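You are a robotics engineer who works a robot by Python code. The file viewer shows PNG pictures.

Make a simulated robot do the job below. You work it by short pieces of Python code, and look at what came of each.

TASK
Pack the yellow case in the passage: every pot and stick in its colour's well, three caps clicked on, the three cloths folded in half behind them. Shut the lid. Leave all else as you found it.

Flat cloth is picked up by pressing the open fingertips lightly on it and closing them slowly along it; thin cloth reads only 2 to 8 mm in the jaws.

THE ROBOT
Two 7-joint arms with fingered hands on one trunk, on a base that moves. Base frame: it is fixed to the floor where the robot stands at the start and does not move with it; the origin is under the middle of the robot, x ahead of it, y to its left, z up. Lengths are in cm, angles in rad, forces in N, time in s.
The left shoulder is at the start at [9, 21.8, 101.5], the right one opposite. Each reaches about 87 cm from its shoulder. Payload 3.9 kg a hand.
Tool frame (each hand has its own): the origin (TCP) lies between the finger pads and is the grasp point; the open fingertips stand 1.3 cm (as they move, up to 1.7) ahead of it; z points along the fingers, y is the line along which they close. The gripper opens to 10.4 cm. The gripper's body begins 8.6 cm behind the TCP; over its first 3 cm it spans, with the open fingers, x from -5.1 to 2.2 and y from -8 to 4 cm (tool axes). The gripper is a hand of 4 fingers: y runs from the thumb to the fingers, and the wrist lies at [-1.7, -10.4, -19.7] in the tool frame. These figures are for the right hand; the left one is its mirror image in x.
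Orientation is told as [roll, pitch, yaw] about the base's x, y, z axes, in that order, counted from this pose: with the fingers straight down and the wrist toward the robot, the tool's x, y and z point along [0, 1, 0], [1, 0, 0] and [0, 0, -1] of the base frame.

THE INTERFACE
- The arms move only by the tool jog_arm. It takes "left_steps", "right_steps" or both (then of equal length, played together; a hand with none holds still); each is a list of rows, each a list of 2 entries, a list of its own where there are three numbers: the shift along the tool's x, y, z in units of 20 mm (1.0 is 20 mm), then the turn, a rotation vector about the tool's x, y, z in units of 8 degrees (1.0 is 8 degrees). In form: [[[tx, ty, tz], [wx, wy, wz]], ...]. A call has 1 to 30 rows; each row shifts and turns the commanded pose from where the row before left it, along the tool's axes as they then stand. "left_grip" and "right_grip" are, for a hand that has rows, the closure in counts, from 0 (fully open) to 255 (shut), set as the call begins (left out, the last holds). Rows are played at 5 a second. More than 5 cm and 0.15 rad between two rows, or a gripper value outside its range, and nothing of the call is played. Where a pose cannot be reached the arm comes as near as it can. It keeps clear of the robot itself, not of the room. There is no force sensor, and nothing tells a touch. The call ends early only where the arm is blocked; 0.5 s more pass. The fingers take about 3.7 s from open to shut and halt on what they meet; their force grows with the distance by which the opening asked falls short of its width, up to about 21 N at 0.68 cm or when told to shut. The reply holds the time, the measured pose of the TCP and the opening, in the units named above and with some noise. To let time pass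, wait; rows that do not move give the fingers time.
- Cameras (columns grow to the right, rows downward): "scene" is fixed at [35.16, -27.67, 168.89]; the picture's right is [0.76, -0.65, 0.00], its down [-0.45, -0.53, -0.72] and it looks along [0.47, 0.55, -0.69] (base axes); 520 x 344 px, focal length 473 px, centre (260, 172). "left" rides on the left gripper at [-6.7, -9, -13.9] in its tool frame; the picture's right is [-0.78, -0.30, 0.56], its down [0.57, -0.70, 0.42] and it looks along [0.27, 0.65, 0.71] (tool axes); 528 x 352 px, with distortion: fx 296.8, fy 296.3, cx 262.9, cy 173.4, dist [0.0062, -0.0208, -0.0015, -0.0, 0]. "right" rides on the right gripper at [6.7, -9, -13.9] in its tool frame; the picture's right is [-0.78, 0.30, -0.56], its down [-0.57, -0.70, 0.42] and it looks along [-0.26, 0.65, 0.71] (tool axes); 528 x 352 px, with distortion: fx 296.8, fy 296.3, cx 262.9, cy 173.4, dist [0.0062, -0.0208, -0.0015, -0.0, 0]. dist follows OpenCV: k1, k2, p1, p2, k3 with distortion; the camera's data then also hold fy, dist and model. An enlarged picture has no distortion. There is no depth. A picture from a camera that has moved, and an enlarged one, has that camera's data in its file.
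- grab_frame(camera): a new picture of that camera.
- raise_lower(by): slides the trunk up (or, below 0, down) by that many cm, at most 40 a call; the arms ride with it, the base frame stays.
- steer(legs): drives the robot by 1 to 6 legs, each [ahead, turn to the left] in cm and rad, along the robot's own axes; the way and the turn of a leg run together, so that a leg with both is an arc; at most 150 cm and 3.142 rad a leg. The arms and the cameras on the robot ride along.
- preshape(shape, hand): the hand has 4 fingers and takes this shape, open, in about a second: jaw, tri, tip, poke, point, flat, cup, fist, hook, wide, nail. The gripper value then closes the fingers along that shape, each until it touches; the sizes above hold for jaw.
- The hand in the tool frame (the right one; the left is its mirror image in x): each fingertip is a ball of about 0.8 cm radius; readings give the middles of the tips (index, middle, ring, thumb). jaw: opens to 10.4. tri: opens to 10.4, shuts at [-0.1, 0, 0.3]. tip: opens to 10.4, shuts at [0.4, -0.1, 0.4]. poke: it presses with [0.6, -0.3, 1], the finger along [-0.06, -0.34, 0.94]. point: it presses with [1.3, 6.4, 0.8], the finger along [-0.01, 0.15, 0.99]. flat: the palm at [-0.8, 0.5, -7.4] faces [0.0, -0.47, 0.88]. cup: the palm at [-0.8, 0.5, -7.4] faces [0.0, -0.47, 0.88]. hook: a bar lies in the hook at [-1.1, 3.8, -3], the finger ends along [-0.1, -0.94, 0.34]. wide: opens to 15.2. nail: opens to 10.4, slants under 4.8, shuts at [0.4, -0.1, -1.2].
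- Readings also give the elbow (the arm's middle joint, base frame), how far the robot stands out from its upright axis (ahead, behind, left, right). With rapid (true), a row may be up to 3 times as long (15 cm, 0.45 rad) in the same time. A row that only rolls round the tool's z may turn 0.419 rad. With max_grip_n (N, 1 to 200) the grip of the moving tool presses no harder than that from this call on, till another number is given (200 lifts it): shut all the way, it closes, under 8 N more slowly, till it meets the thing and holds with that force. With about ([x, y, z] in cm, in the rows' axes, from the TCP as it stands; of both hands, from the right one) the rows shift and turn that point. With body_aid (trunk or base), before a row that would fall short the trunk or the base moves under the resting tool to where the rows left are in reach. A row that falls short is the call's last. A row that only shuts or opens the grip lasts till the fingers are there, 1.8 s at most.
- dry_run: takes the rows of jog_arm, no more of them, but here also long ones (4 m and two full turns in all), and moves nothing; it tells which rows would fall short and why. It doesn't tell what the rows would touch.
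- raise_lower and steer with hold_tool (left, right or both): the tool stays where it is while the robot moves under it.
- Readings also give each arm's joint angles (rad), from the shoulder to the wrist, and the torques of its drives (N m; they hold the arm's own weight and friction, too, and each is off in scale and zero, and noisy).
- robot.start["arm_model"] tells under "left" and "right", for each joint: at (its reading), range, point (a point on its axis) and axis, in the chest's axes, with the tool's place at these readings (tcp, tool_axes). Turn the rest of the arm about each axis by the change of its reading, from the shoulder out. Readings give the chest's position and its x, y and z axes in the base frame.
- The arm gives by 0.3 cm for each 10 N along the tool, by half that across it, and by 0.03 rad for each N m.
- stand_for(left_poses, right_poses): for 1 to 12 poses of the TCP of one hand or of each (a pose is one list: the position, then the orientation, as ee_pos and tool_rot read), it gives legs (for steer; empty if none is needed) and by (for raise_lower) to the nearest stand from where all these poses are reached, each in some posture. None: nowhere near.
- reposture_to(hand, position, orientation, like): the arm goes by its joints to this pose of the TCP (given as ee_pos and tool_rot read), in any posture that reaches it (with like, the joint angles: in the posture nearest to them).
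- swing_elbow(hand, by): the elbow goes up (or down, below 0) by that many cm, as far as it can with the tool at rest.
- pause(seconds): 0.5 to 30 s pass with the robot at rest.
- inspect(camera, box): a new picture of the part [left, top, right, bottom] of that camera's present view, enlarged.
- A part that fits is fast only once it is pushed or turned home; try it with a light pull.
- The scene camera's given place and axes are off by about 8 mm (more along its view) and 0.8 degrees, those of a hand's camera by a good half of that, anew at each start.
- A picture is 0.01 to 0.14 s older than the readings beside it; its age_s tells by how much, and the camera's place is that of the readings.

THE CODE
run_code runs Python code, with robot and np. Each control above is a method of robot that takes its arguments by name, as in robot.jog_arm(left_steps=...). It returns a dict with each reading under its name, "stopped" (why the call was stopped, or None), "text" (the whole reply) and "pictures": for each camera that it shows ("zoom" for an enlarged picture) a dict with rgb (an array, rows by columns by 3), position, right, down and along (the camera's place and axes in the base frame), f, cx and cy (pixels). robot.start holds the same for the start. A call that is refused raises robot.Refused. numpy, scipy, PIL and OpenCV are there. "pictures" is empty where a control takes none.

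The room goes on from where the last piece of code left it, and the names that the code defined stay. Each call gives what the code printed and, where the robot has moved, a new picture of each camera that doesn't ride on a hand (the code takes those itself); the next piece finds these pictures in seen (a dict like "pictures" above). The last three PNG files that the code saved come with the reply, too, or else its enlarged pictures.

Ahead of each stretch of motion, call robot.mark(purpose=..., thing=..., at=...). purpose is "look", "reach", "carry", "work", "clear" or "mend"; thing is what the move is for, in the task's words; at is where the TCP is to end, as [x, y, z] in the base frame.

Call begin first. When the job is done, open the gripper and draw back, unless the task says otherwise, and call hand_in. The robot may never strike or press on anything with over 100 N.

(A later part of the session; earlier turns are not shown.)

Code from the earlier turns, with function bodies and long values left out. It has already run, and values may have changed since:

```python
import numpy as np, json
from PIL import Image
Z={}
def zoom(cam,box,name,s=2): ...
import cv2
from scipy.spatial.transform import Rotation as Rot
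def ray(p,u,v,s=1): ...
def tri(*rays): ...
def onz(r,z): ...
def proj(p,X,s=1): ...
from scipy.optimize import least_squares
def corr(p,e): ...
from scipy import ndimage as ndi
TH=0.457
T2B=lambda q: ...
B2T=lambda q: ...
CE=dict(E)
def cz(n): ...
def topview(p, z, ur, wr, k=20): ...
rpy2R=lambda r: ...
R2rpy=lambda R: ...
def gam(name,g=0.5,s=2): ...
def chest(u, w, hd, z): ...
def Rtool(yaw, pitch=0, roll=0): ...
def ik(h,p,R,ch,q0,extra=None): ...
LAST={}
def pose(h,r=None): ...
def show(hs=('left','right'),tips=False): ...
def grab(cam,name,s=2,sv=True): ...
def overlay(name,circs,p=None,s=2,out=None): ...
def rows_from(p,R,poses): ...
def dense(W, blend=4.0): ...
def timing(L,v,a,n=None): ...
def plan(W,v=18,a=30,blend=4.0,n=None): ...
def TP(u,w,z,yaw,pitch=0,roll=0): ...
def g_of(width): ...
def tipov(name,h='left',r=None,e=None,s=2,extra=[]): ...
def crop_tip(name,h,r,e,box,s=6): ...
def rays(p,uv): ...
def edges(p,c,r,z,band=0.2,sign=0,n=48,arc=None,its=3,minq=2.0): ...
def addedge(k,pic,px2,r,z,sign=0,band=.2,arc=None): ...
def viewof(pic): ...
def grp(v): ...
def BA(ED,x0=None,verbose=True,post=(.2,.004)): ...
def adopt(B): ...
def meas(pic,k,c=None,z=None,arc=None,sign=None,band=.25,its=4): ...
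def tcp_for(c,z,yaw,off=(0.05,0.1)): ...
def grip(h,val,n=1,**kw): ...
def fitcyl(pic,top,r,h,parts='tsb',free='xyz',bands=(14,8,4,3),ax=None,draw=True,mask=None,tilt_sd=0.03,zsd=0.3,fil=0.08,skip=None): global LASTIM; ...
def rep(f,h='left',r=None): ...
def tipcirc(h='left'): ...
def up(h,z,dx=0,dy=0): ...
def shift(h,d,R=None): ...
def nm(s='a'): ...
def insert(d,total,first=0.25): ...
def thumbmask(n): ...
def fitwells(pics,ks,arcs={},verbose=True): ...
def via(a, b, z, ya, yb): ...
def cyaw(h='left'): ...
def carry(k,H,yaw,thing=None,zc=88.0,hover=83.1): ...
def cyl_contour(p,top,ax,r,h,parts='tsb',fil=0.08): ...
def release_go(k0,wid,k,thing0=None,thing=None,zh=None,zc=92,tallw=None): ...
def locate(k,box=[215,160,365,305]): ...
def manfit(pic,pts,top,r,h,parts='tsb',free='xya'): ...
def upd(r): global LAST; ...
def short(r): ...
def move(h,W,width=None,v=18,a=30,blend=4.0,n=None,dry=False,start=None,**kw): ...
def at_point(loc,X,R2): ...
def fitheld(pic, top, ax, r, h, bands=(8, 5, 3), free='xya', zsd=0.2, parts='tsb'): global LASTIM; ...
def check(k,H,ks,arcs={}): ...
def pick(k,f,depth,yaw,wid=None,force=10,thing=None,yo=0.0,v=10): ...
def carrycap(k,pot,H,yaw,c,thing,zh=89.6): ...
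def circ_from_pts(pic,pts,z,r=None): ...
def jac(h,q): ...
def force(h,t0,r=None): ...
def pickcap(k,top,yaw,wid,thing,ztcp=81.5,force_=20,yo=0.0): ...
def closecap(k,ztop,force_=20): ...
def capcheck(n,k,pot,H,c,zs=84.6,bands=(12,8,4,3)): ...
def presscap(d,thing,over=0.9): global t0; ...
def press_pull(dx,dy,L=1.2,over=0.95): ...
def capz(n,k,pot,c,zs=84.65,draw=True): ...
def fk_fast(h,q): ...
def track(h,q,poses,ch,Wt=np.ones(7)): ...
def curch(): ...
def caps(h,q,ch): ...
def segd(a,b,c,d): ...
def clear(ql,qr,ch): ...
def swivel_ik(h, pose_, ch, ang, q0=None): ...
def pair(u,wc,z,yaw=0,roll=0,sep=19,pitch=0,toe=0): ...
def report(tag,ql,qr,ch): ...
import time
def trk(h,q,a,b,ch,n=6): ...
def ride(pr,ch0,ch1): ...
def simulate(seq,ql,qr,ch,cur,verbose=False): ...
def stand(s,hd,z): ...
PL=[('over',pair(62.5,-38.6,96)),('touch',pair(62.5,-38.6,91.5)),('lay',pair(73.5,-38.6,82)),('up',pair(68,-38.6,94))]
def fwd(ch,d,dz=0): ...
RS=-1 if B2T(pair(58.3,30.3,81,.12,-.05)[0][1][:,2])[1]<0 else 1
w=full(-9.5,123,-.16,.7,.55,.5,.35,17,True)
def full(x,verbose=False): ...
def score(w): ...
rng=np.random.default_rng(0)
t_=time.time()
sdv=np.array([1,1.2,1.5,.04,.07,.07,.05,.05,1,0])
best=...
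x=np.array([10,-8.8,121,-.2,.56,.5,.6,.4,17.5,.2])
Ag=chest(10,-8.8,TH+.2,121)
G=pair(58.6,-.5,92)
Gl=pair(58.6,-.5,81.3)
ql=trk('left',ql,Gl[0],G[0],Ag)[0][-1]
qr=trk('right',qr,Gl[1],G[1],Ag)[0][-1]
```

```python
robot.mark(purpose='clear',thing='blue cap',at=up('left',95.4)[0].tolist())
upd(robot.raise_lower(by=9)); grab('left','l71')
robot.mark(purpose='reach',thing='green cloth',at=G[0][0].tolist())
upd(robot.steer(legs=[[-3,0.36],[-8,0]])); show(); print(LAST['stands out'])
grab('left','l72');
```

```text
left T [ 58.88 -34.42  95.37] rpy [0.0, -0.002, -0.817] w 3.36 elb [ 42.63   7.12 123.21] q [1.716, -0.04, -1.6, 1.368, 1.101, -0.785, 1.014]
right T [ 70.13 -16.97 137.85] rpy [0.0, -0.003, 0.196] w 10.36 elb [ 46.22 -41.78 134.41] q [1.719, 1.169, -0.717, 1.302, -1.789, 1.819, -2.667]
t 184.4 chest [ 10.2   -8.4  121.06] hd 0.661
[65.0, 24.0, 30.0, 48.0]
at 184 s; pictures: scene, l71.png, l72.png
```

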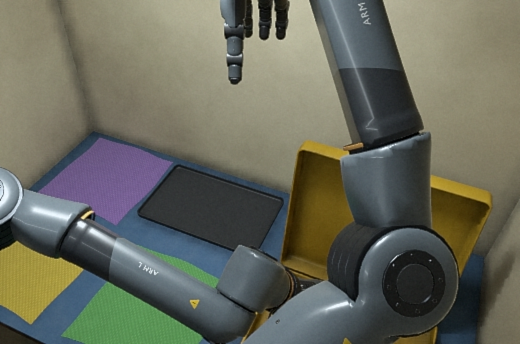

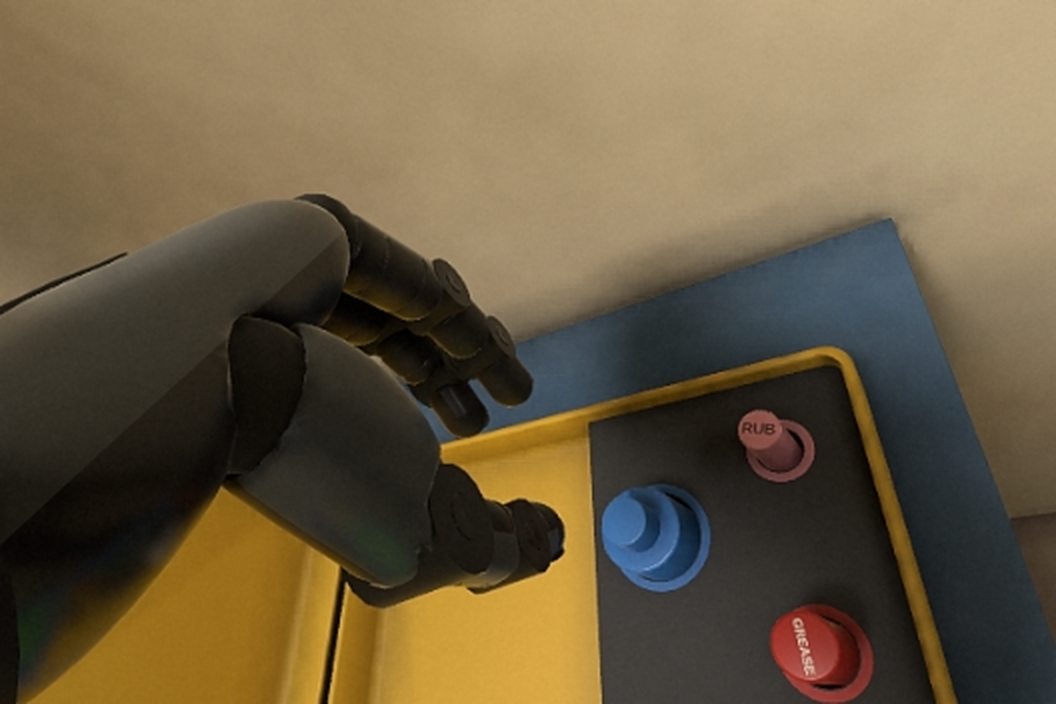

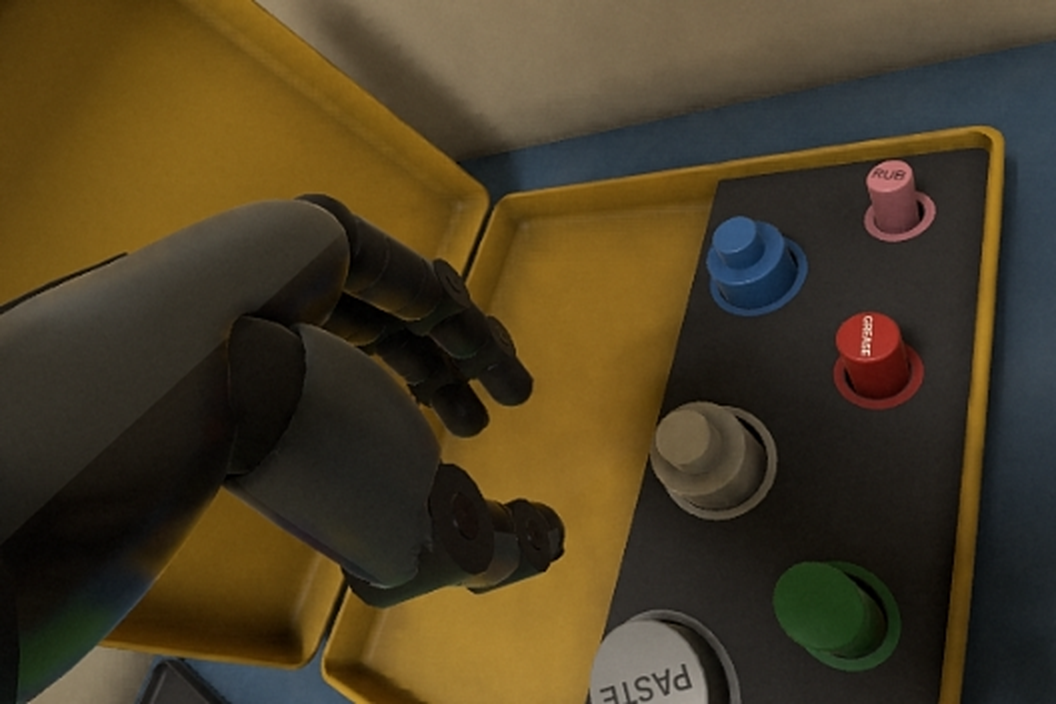

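```python
ch=curch(); Gl=pair(58.6,-.4,81.3,sep=20); G=pair(58.6,-.4,91,sep=20)
ql,_,_=swivel_ik('left',Gl[0],ch,.56); qr,_,_=swivel_ik('right',Gl[1],ch,.5)
ql=trk('left',ql,Gl[0],G[0],ch)[0][-1]; qr=trk('right',qr,Gl[1],G[1],ch)[0][-1]; print(ql,qr)
robot.mark(purpose='reach',thing='green cloth',at=G[0][0].tolist())
r=upd(robot.reposture_to(hand='left',position=G[0][0].tolist(),orientation=R2rpy(G[0][1]).tolist(),like=ql.tolist())); show()
grab('left','l73');
```

```text
[ 0.29  0.47 -0.66  2.15  0.17 -1.51  0.7 ] [ 0.17  0.46 -0.7   2.26 -0.09 -1.72  1.01]
left T [58.58  9.63 90.98] rpy [-0.003, -0.002, -0.003] w 3.36 elb [20.81 27.56 96.1 ] q [0.279, 0.463, -0.651, 2.15, 0.169, -1.51, 0.679]
right T [ 70.   -16.93 137.93] rpy [0.0, -0.003, 0.196] w 10.36 elb [ 46.22 -41.78 134.41] q [1.719, 1.169, -0.717, 1.302, -1.789, 1.82, -2.669]
t 187.4 chest [ 10.07  -8.39 121.05] hd 0.661
at 187 s; pictures: scene, l73.png
```

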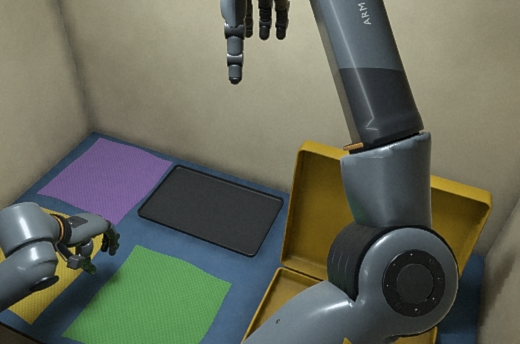

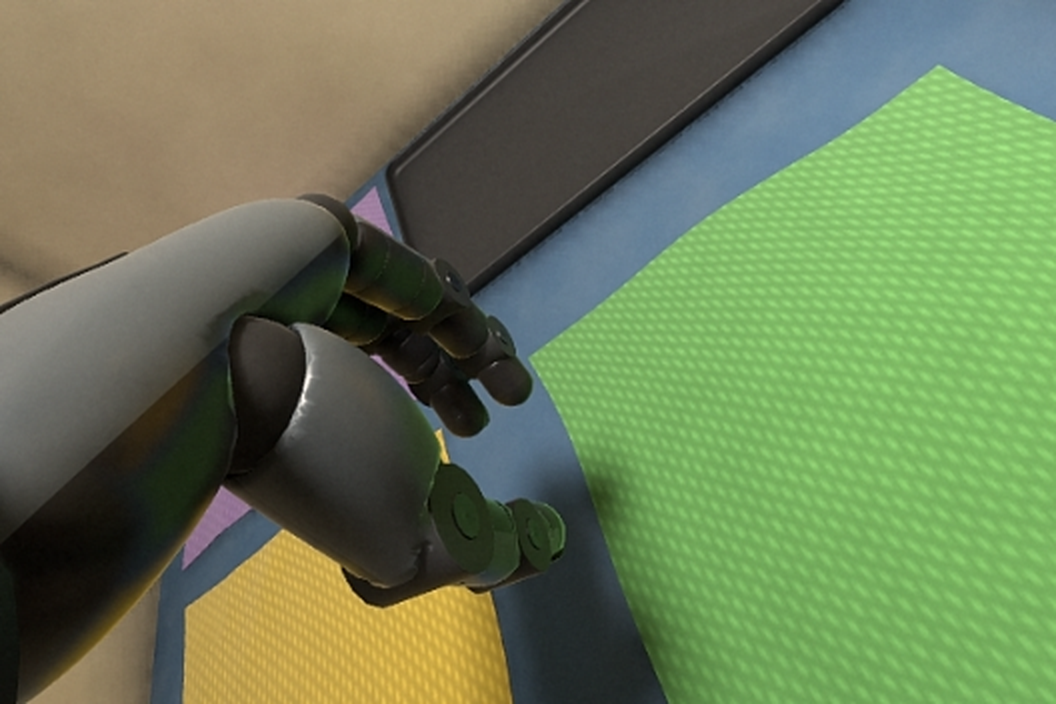

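```python
robot.mark(purpose='reach',thing='green cloth',at=G[1][0].tolist())
upd(robot.preshape(shape='tri',hand='right'))
try:
    r=upd(robot.reposture_to(hand='right',position=G[1][0].tolist(),orientation=R2rpy(G[1][1]).tolist(),like=qr.tolist())); show(tips=True)
except robot.Refused as e: print('refused',e)
grab('left','l74');grab('right','r74');
```

```text
left T [58.64  9.62 90.98] rpy [-0.002, 0.0, -0.003] w 3.36 elb [20.94 27.58 96.2 ] q [0.283, 0.463, -0.653, 2.149, 0.169, -1.511, 0.681]
   tips [[-0.9, 2.36, 0.35], [1.16, 2.49, 0.43], [3.0, -0.73, -5.36], [-0.03, -2.6, 0.26]] tq [8.93, 1.73, 4.91, 8.11, -1.26, 0.59, 0.0]
right T [ 58.62 -10.38  91.01] rpy [0.0, 0.002, 0.002] w 10.36 elb [ 30.49 -37.27  94.69] q [0.157, 0.428, -0.686, 2.248, -0.11, -1.721, 0.981]
   tips [[1.24, 5.89, 0.33], [-1.12, 5.99, 0.33], [-3.0, -0.68, -5.42], [0.03, -6.02, 0.13]] tq [9.15, -0.16, 2.18, 10.41, -1.53, 0.38, -0.04]
t 194.1 chest [ 10.08  -8.38 121.06] hd 0.661
at 194 s; pictures: scene, l74.png, r74.png
```

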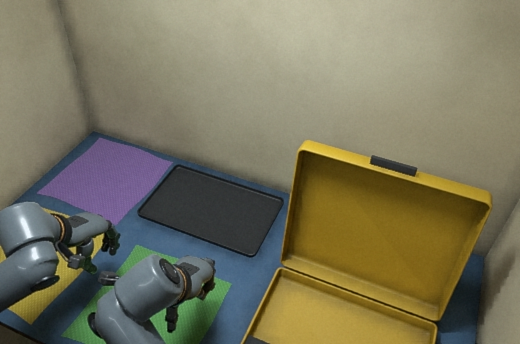

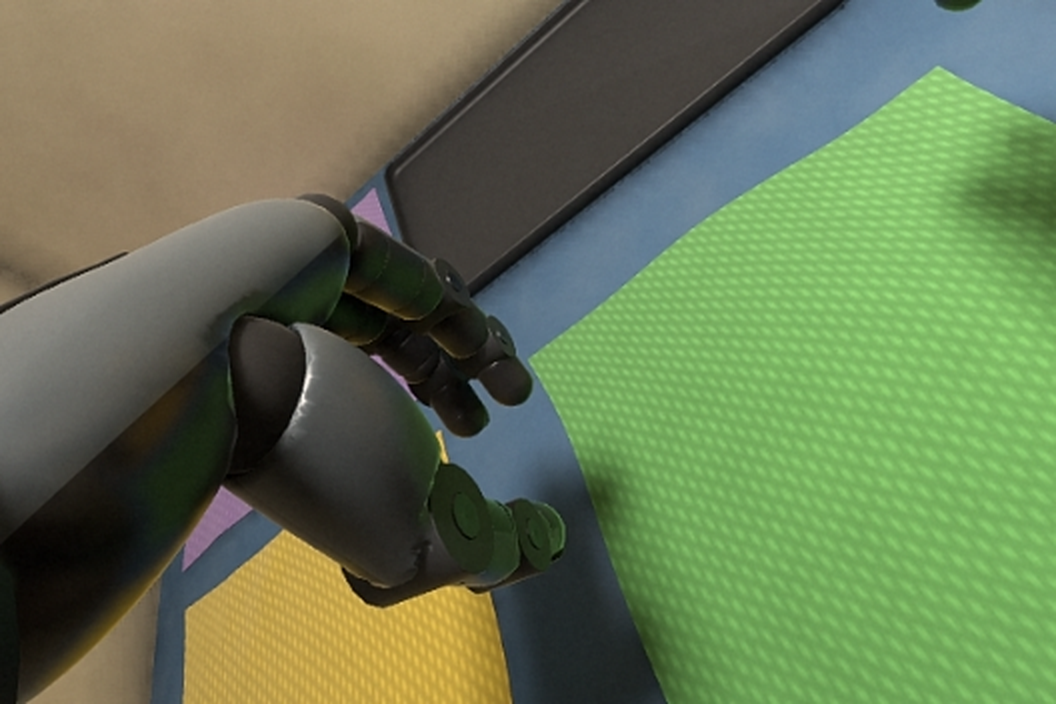

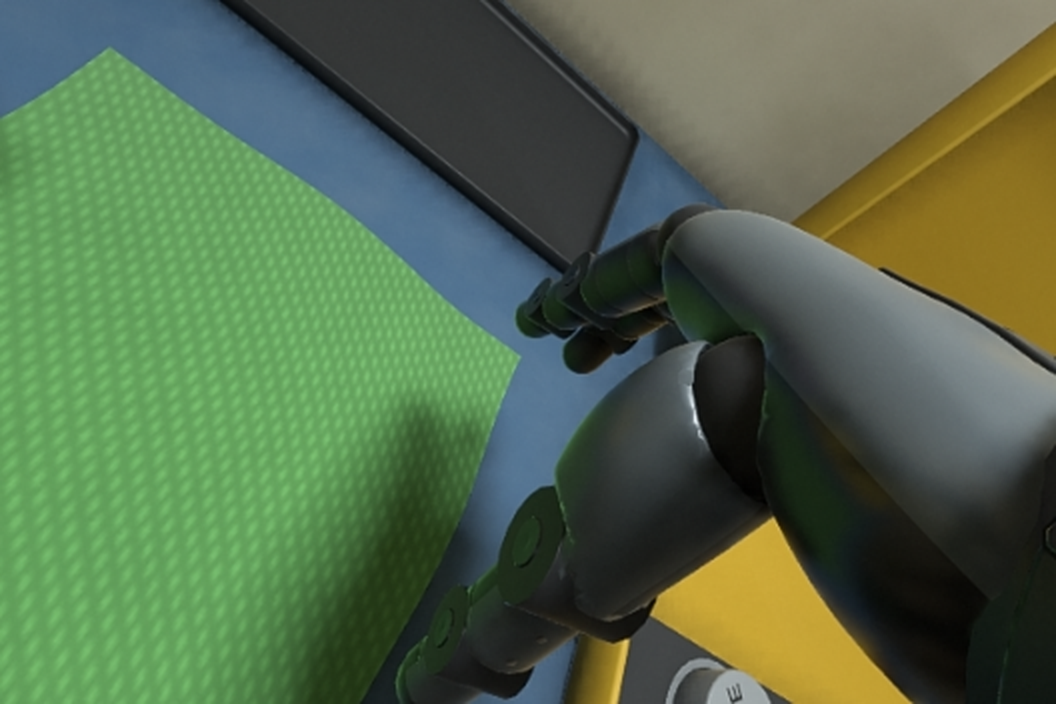

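```python
for z in(79.8,80.0,80.2):
    a=[B2T(onz(ray(cz('l74'),*q,2),z))[:2] for q in[(530,356),(938,66),(600,525),(665,700)]]
    b=[B2T(onz(ray(cz('r74'),*q,2),z))[:2] for q in[(110,46),(521,356),(455,530),(362,700)]]
    print(z,'L',a,np.linalg.norm(a[0]-a[1]).round(2),'\n     R',b,np.linalg.norm(b[0]-b[1]).round(2))
print([ (B2T(t[0]),t[1]) for t in (tri(ray(cz('l74'),530,356,2),ray(cz('r74'),110,46,2)),tri(ray(cz('l74'),938,66,2),ray(cz('r74'),521,356,2)))])
def plan2(WL,WR,v=18,a=30,blend=4.0,n=None):
    # both hands on the same clock; waypoints are paired
    DL,RL,K=dense2(WL,WR,blend); s=np.r_[0,np.cumsum(np.maximum(np.linalg.norm(np.diff(DL[:,:6],axis=0),axis=1),np.linalg.norm(np.diff(DL[:,6:],axis=0),axis=1)))]
    ss=timing(max(s[-1],1e-6),v,a,n); Q=np.stack([np.interp(ss,s,DL[:,j]) for j in range(12)],1)
    return [[(q[o:o+3],Rot.from_rotvec(q[o+3:o+6]/K).as_matrix()@R_) for q in Q] for o,R_ in((0,RL[0]),(6,RL[1]))]
def dense2(WL,WR,blend):
    K=25.; R_=(WL[0][1],WR[0][1])
    V=[np.r_[l[0],K*Rot.from_matrix(l[1]@R_[0].T).as_rotvec(),r[0],K*Rot.from_matrix(r[1]@R_[1].T).as_rotvec()] for l,r in zip(WL,WR)]
    out=[V[0]]
    for i in range(1,len(V)-1):
        a,b,c=V[i-1],V[i],V[i+1]; la,lc=np.linalg.norm(b-a)/1.414,np.linalg.norm(c-b)/1.414
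        bl=blend[i-1] if hasattr(blend,'__len__') else blend
        da=min(bl,la*(0.5 if i>1 else 0.7)); dc=min(bl,lc*(0.5 if i<len(V)-2 else 0.7))
        s,e=b+(a-b)*da/max(la,1e-9),b+(c-b)*dc/max(lc,1e-9)
        out+=list(np.linspace(out[-1],s,30)[1:]); out+=[(1-t)**2*s+2*t*(1-t)*b+t*t*e for t in np.linspace(0,1,30)[1:]]
    out+=list(np.linspace(out[-1],V[-1],30)[1:]); return np.array(out),R_,K
def move2(W,width=None,v=18,a=30,blend=4.0,n=None,dry=False,start=None,**kw):
    sl,sr=start or (pose('left'),pose('right')); PL_,PR_=plan2([sl]+[w[0] for w in W],[sr]+[w[1] for w in W],v,a,blend,n)
    rl,rr=rows_from(*sl,PL_),rows_from(*sr,PR_)
    if dry: return robot.dry_run(left_steps=rl[:30],right_steps=rr[:30])
    for i in range(0,len(rl),30):
        args=dict(left_steps=rl[i:i+30],right_steps=rr[i:i+30],**kw)
        if width is not None: args['left_grip']=args['right_grip']=g_of(width)
        r=upd(robot.jog_arm(**args))
        if short(r): break
    return r
def dry2(W):
    return robot.dry_run(left_steps=rows_from(*pose('left'),[w[0] for w in W]),right_steps=rows_from(*pose('right'),[w[1] for w in W]))['text']
ch=curch()
def turned(ch,hd): return (ch[0],Rot.from_euler('z',TH+hd).as_matrix())
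for hd in(-.2,-.3):
    A=turned(ch,hd)
    for sep in(20,19):
        W=[pair(58.6,-.4,81.3,sep=sep),pair(58.6,-.4,95,sep=sep)]+[ride(pair(*q,sep=sep),A,ch) for q in[(64,-25,96),(62.5,-38.6,96),(62.5,-38.6,91.5),(74,-38.6,81.8),(68,-38.6,94)]]
        print(hd,sep,dry2(W)[:400].split('left fingertips')[0])
```

```text
79.8 L [array([71.05, 11.58]), array([ 70.49, -13.05]), array([60.05, 11.75]), array([52.65, 12.15])] 24.64 
     R [array([72.31, 12.41]), array([ 72.09, -13.17]), array([ 60.95, -13.65]), array([ 53.25, -12.89])] 25.58
80.0 L [array([70.87, 11.51]), array([ 70.32, -12.93]), array([59.97, 11.67]), array([52.62, 12.07])] 24.45 
     R [array([72.14, 12.28]), array([ 71.91, -13.1 ]), array([ 60.86, -13.58]), array([ 53.22, -12.82])] 25.38
80.2 L [array([70.7 , 11.44]), array([ 70.15, -12.81]), array([59.88, 11.6 ]), array([52.59, 11.99])] 24.25 
     R [array([71.96, 12.15]), array([ 71.74, -13.03]), array([ 60.77, -13.5 ]), array([ 53.2 , -12.75])] 25.17
[(array([70.07, 11.03, 81.63]), [0.47, 0.47]), (array([ 70.16, -12.52,  81.11]), [0.6, 0.6])]
-0.2 20 every row is in reach

-0.2 19 every row is in reach

-0.3 20 every row is in reach

-0.3 19 every row is in reach
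at 194 s; pictures: scene
```

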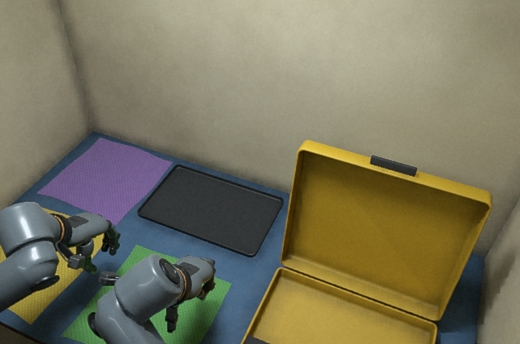

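```python
def crop(name,box,s):
    a=np.asarray(Z[name]['rgb']); im=cv2.resize(a[box[1]:box[3],box[0]:box[2]].astype(np.uint8),None,fx=s,fy=s,interpolation=cv2.INTER_CUBIC); return ((im/255.)**0.5*255).astype(np.uint8)
a=crop('l2',[100,90,320,352],3); b=crop('r2',[207,90,427,352],3)[:,::-1]
Image.fromarray(np.hstack([a,b])).save('cmp.png')
```

```text
at 194 s; pictures: cmp.png
```

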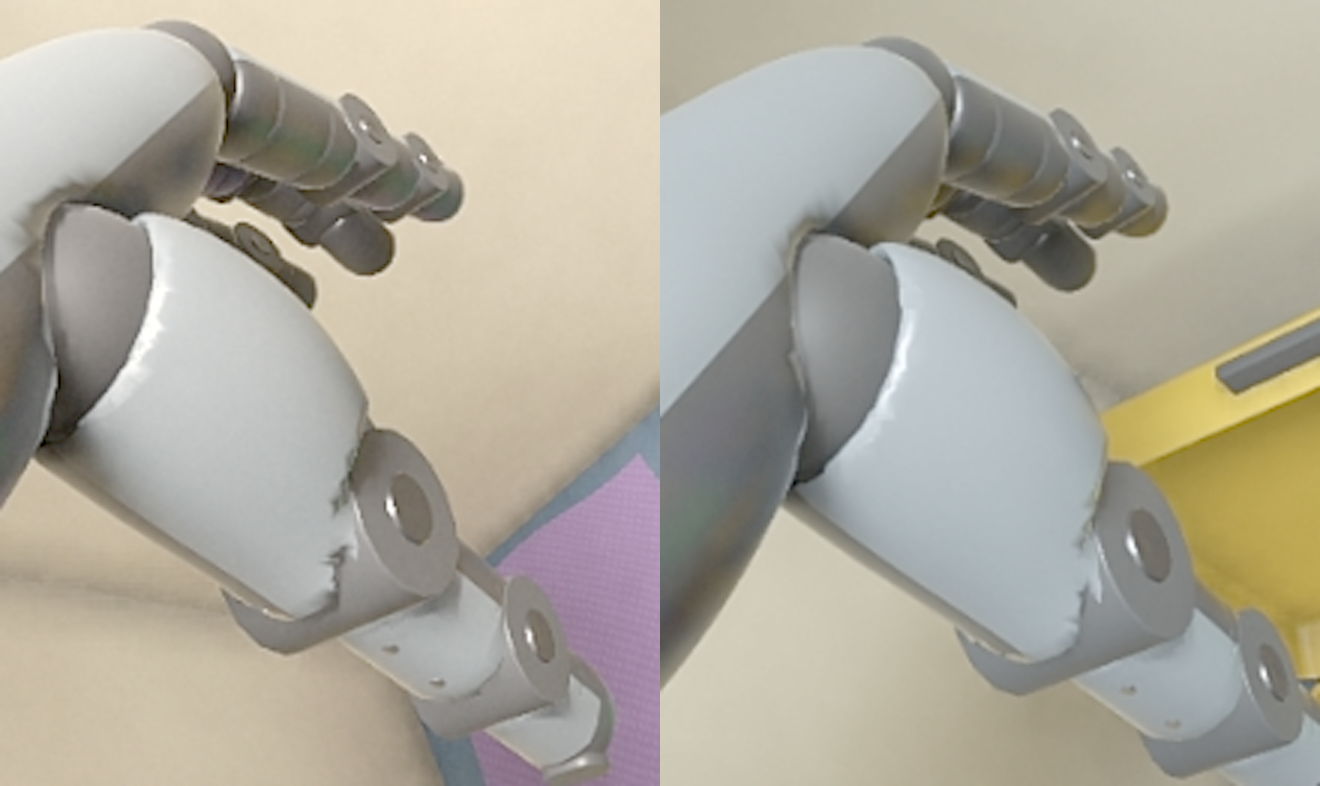

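```python
F=[((409,510),(1148,545),9.9),((538,635),(1272,672),11.7),((391,649),(1130,689),10.6),((437,682),(1173,724),11.3),((368,128),(1081,144),16.9),((427,160),(1133,177),19.2),((434,191),(1136,207),20.8),((360,240),(1061,257),21.5),((134,220),(871,251),9.8),((285,653),(1021,694),10.5),((450,738),(1181,777),12.3),((236,62),(953,78),14.5),((256,240),(955,256),20.5)]
R2_=LAST; st=robot.start
def toolcam(h,e):
    p=corr(Z[h+'0'],e); P_,R=pose(h,st); q=dict(p)
    q['position']=R.T@(p['position']-P_)
    for k in('right','down','along'): q[k]=R.T@p[k]
    return q
cl=toolcam('left',CE['left'])
uvL=np.array([((a[0]+.5)/3-.5+100,(a[1]+.5)/3-.5+90) for a,b,d in F]); uvR=np.array([((659-(b[0]-660)+.5)/3-.5+207,(b[1]+.5)/3-.5+90) for a,b,d in F]); D0=np.array([d for a,b,d in F])
NL=rays(cl,uvL)@np.array([cl['right'],cl['down'],cl['along']])
def f_(x):
    X=(cl['position']+NL*x[6:,None])*[-1,1,1]
    return np.r_[((proj(toolcam('right',x[:6]),X)-uvR)/.5).ravel(),(x[6:]-D0)/.8,x[:6]/[.5,.5,.5,.01,.01,.01]]
s=least_squares(f_,np.r_[CE['right'],D0],x_scale='jac');print(np.round(s.x[:6],4).tolist(),'was',np.round(CE['right'],4).tolist(),s.cost); print(s.x[6:]-D0)
CEr_old=CE['right'].copy(); CE['right']=s.x[:6]
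for z in(79.8,80.0,80.2):
    b=[B2T(onz(ray(cz('r74'),*q,2),z))[:2] for q in[(110,46),(521,356),(455,530),(362,700)]]; print(z,b,np.linalg.norm(b[0]-b[1]).round(2))
WW=fitwells(['r_w'],['grey','white','blue','green','red','pink'])
```

```text
[0.3605, -0.1195, -0.2496, 0.0038, -0.0005, -0.0036] was [0.422, -0.1571, 0.1681, 0.0016, -0.0041, -0.0083] 5.9780255273740925
[ 0.81  0.25  0.03 -0.2  -0.48 -0.13  0.1  -0.33  0.06  0.03 -0.23 -0.08  0.38]
79.8 [array([72.52, 12.74]), array([ 72.17, -13.21]), array([ 60.85, -13.64]), array([ 53.06, -12.82])] 25.95
80.0 [array([72.35, 12.61]), array([ 72.  , -13.14]), array([ 60.76, -13.56]), array([ 53.03, -12.75])] 25.75
80.2 [array([72.17, 12.48]), array([ 71.82, -13.06]), array([ 60.68, -13.48]), array([ 53.01, -12.68])] 25.55
wells [('grey', 60), ('white', 60), ('blue', 60), ('green', 60), ('red', 60), ('pink', 60)] [0.013, -0.218, 0.596, -0.007, 0.001, -0.001] rms 0.009
at 194 s; pictures: none, as the robot has not moved
```

```python
CM=[TP(58.55,9.45,80.95,0,-.018),TP(58.7,-10.6,81.6,0,-.018)]
robot.mark(purpose='reach',thing='green cloth',at=CM[0][0].tolist())
T0={h:np.array(LAST[h+'_joint torques']) for h in('left','right')}
move2([CM],v=5,a=12,width=5.0); show(tips=True)
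for h in T0: print(h,force(h,T0[h]))
zoom('left',[170,120,380,330],'l75_a');zoom('right',[148,120,358,330],'r75_a');zoom('scene',[30,210,260,344],'s75');
```

```text
left T [58.51  9.47 81.05] rpy [0.003, -0.014, 0.004] w 4.94 elb [17.3  26.82 94.92] q [0.166, 0.457, -0.745, 1.962, 0.024, -1.23, 0.721]
   tips [[-1.03, 3.36, 0.37], [1.13, 3.36, 0.4], [3.0, -0.73, -5.36], [0.07, -3.43, 0.4]] tq [7.69, 0.82, 4.12, 8.31, -0.94, 0.33, -0.08]
right T [ 58.77 -10.63  81.69] rpy [0.0, -0.019, -0.003] w 4.98 elb [ 27.15 -39.08  94.39] q [0.044, 0.469, -0.761, 2.07, -0.218, -1.433, 1.084]
   tips [[1.04, 3.25, 0.42], [-1.08, 3.22, 0.4], [-3.0, -0.68, -5.42], [0.08, -3.39, 0.23]] tq [7.57, -0.27, 1.44, 10.08, -1.14, 0.26, -0.03]
t 197.2 chest [ 10.02  -8.39 121.04] hd 0.661
left [ 3.01  0.95 -0.39]
right [ 1.65 -0.17  1.46]
at 197 s; pictures: scene, l75_a.png, r75_a.png, s75.png
```

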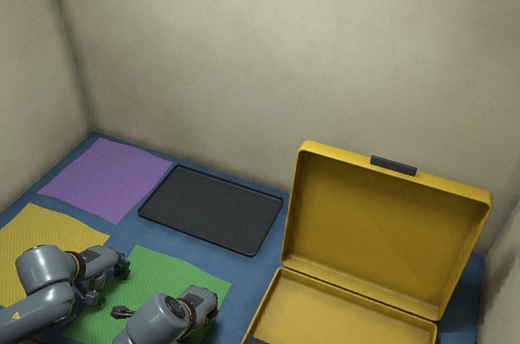

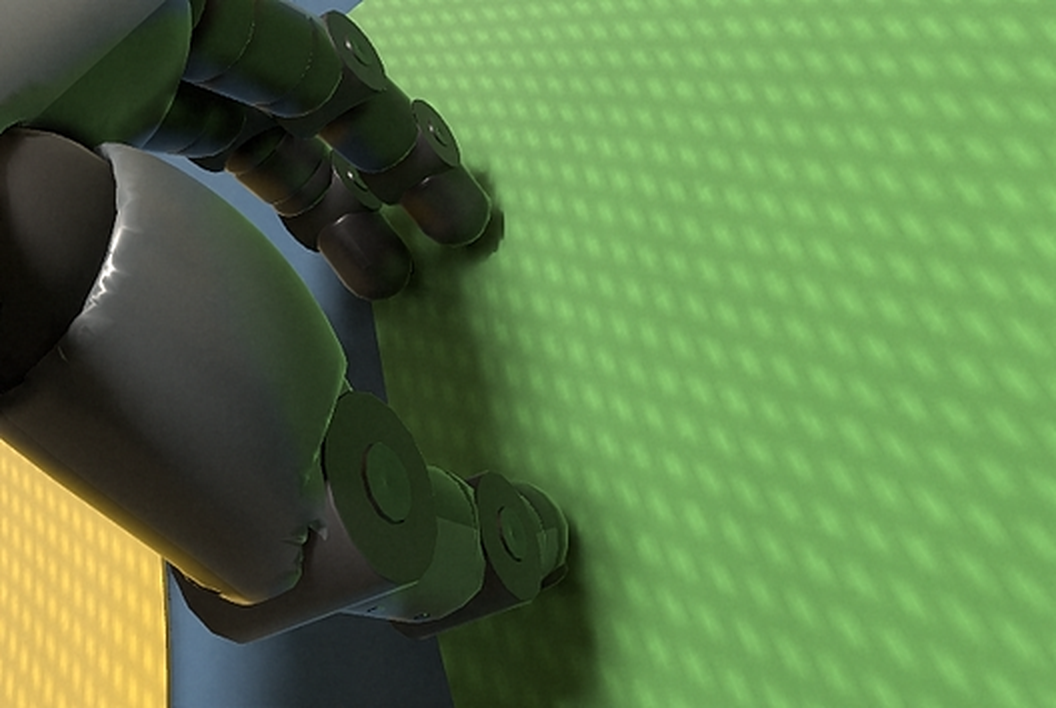

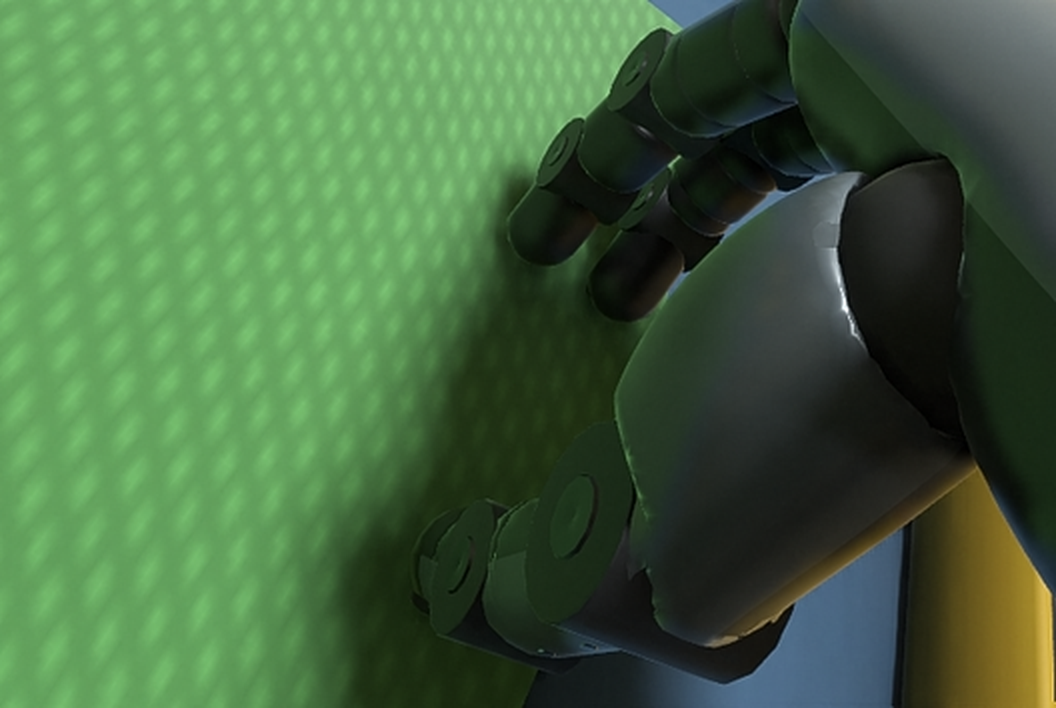

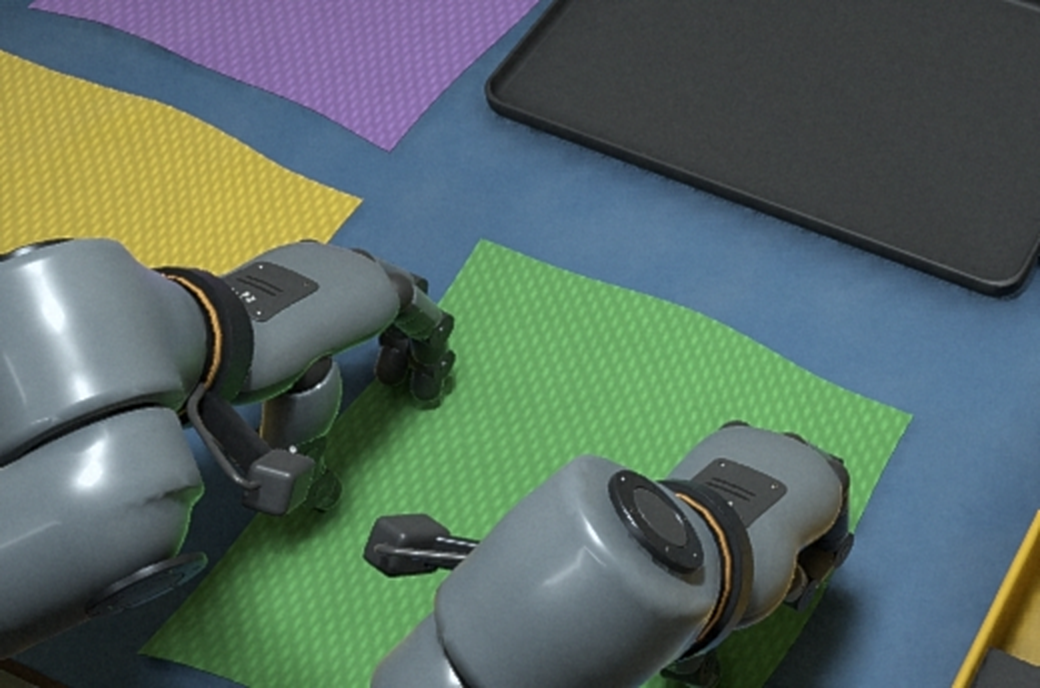

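```python
grab('left','l75',sv=False);grab('right','r75',sv=False)
def planez(a,b,ur,wr,zs=np.arange(79.0,81.6,.05)):
    out=[]
    for z in zs:
        A=topview(cz(a),z,ur,wr,10).astype(float).mean(2);Bq=topview(cz(b),z,ur,wr,10).astype(float).mean(2)
        hp=lambda x:(ndi.gaussian_filter(x,1)-ndi.gaussian_filter(x,5))/ndi.gaussian_filter(x,5)
        A,Bq=hp(A)[10:-10,10:-10],hp(Bq)[10:-10,10:-10]; out.append((A*Bq).sum()/np.sqrt((A*A).sum()*(Bq*Bq).sum()))
    out=np.array(out); i=[j for j in np.argsort(-out) if 0<j<len(zs)-1 and out[j]>=out[j-1] and out[j]>=out[j+1]][:3]
    return [(round(zs[j],2),round(out[j],2)) for j in i]
print('L',planez('l74','l75',(53,63),(-4,5)),planez('l74','l75',(62,70),(0,7)))
print('R',planez('r74','r75',(53,63),(-6,3)),planez('r74','r75',(62,70),(-8,-1)))
for t in [(430,392),(392,368),(322,495)]: print(B2T(onz(ray(cz('s75'),*t,2),80.9)))
```

```text
L [(np.float64(79.55), np.float64(0.95))] [(np.float64(79.6), np.float64(0.98)), (np.float64(81.25), np.float64(0.46))]
R [(np.float64(79.5), np.float64(-0.27)), (np.float64(79.6), np.float64(-0.27))] [(np.float64(80.4), np.float64(0.95))]
[61.73  8.28 80.9 ]
[62.1  10.75 80.9 ]
[55.06  9.5  80.9 ]
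at 197 s; pictures: none, as the robot has not moved
```

```python
T0={h:np.array(LAST[h+'_joint torques']) for h in('left','right')}
move2([(shift('left',[0,0,-.62]),shift('right',[0,0,-.55]))],n=2); show(tips=True)
for h in T0: print(h,force(h,T0[h]))
```

```text
left T [58.47  9.46 81.  ] rpy [0.005, -0.014, 0.002] w 5.0 elb [17.4  26.77 95.01] q [0.168, 0.456, -0.745, 1.955, 0.026, -1.23, 0.719]
   tips [[-1.03, 3.36, 0.37], [1.13, 3.36, 0.4], [3.0, -0.73, -5.36], [0.07, -3.43, 0.4]] tq [3.9, 1.52, 1.39, 4.32, 0.25, -0.22, -0.14]
right T [ 58.74 -10.58  81.68] rpy [0.004, -0.021, -0.005] w 5.0 elb [ 27.17 -38.99  94.41] q [0.044, 0.468, -0.761, 2.065, -0.216, -1.429, 1.086]
   tips [[1.04, 3.25, 0.42], [-1.05, 3.37, 0.35], [-3.0, -0.68, -5.42], [0.08, -3.39, 0.23]] tq [4.45, 0.36, 0.15, 6.19, 0.15, -0.06, -0.17]
t 198.1 chest [  9.85  -8.42 121.04] hd 0.661
left [-1.7   1.29 10.94]
right [-2.05 -0.95 10.44]
at 198 s; pictures: scene
```

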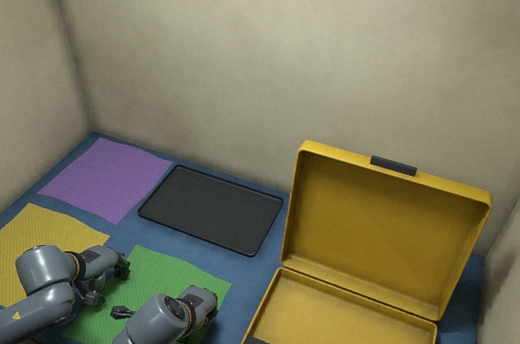

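```python
robot.mark(purpose='work',thing='green cloth',at=pose('left')[0].tolist())
z3=[[0,0,0],[0,0,0]]
def toolrow(h,d): return [(pose(h)[1].T@T2B(d)/2).tolist(),[0,0,0]]
upd(robot.jog_arm(left_steps=[toolrow('left',[0,0,.3])]+[z3]*11,right_steps=[toolrow('right',[0,0,.27])]+[z3]*11,left_grip=255,right_grip=255,max_grip_n=7)); show(tips=True)
for h in T0: print(h,force(h,T0[h]))
zoom('left',[170,120,380,330],'l76_a');zoom('right',[148,120,358,330],'r76_a');zoom('scene',[30,210,260,344],'s76');
```

```text
left T [58.42  9.43 81.09] rpy [0.004, -0.012, 0.004] w 0.86 elb [17.37 26.78 94.9 ] q [0.166, 0.456, -0.745, 1.962, 0.026, -1.234, 0.719]
   tips [[-0.66, 0.09, 0.37], [1.08, 0.88, 0.35], [2.95, -0.65, -5.51], [0.14, -2.55, 0.27]] tq [6.13, 1.81, 3.62, 5.67, -0.96, 0.41, -0.07]
right T [ 58.64 -10.48  81.62] rpy [0.004, -0.023, -0.001] w 1.56 elb [ 27.04 -39.05  94.39] q [0.042, 0.468, -0.764, 2.066, -0.222, -1.428, 1.087]
   tips [[0.68, 0.66, 0.3], [-1.17, 1.02, 0.32], [-2.96, -0.45, -6.36], [0.06, -1.73, 0.17]] tq [6.28, 1.53, 1.51, 9.03, -1.1, -0.06, -0.1]
t 201.0 chest [  9.92  -8.41 121.01] hd 0.66
left [-5.   -0.66  6.95]
right [-0.82  1.82  2.51]
at 202 s; pictures: scene, l76_a.png, r76_a.png, s76.png
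```

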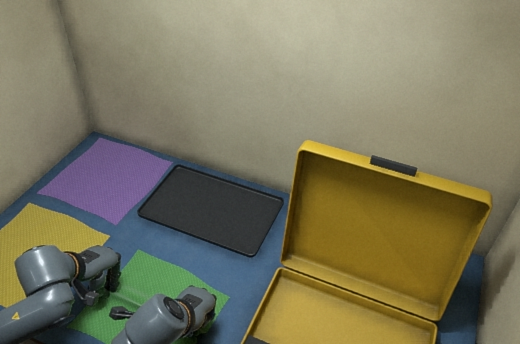

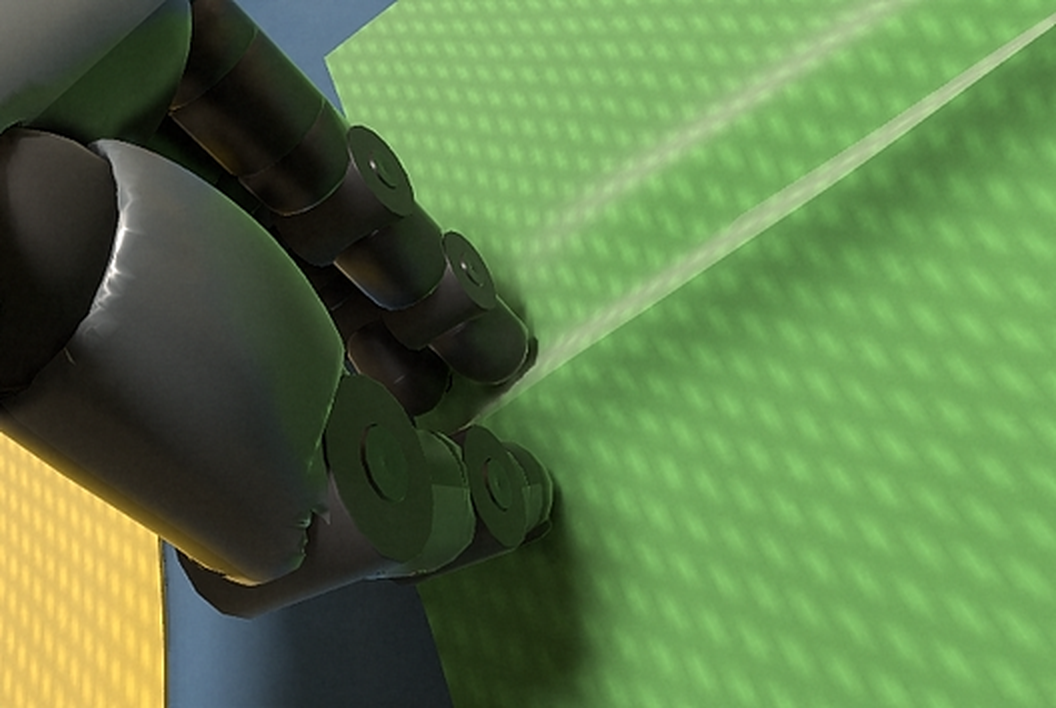

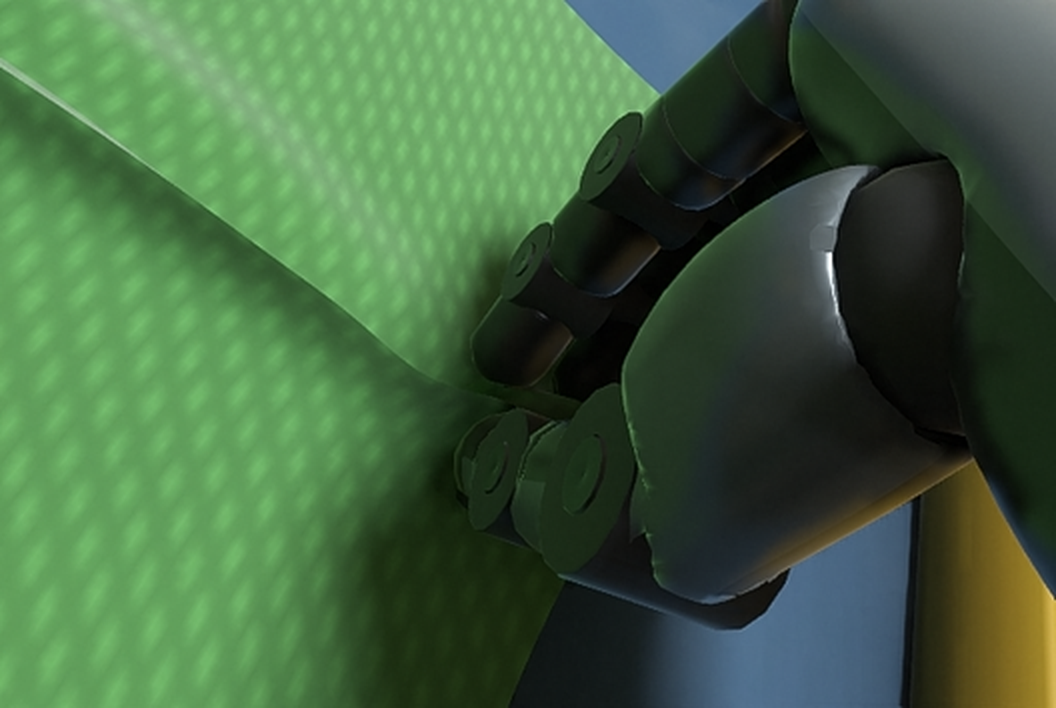

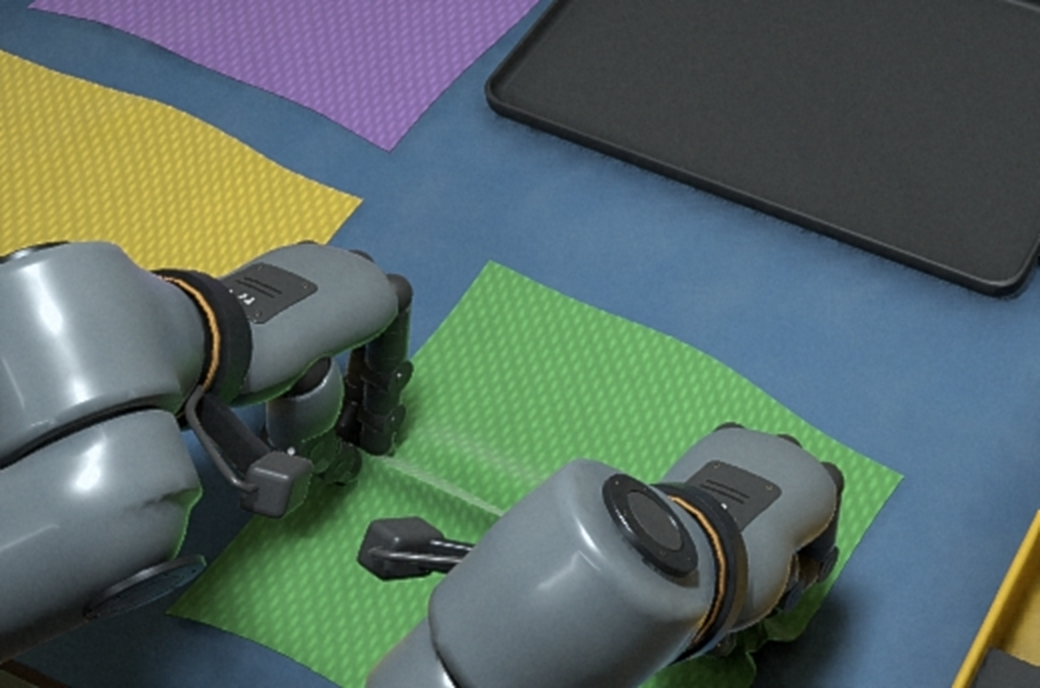

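```python
for nme,a,b in [('FL',(483,238),(490,260)),('FR',(912,414),(903,476)),('NL',(137,652),(167,612))]:
    print(nme,B2T(onz(ray(cz('s75'),*a,2),80.0))[:2],B2T(onz(ray(cz('s76'),*b,2),80.0))[:2])
upd(robot.jog_arm(left_steps=[z3]*5,right_steps=[z3]*5,left_grip=255,right_grip=255,max_grip_n=200)); show(tips=True)
for h in T0: print(h,force(h,T0[h]))
zoom('left',[170,120,380,330],'l77_a');zoom('right',[148,120,358,330],'r77_a');zoom('scene',[30,210,260,344],'s77');
```

```text
FL [71.03 11.79] [70.   10.66]
FR [ 70.76 -13.03] [ 67.53 -14.15]
NL [45.76 12.51] [47.8  12.59]
left T [58.44  9.48 81.12] rpy [0.002, -0.019, 0.004] w 0.0 elb [17.3  26.8  94.91] q [0.164, 0.456, -0.744, 1.962, 0.023, -1.227, 0.721]
   tips [[-0.61, -0.19, 0.28], [1.14, -0.26, 0.13], [2.94, -0.38, -6.37], [0.13, -1.65, 0.36]] tq [5.63, 2.22, 2.96, 5.99, -0.58, -0.09, -0.13]
right T [ 58.68 -10.38  81.84] rpy [0.007, -0.024, -0.002] w 0.0 elb [ 27.04 -39.05  94.39] q [0.044, 0.466, -0.761, 2.07, -0.22, -1.429, 1.086]
   tips [[0.74, 0.44, 0.38], [-1.11, 0.3, 0.33], [-2.96, -0.45, -6.36], [0.1, -1.26, 0.23]] tq [3.93, 2.66, 1.41, 5.37, -0.9, -0.46, -0.22]
t 203.8 chest [  9.87  -8.37 121.04] hd 0.661
left [-1.06 -0.72  5.75]
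right [-4.69  3.09 10.24]
at 204 s; pictures: scene, l77_a.png, r77_a.png, s77.png
```

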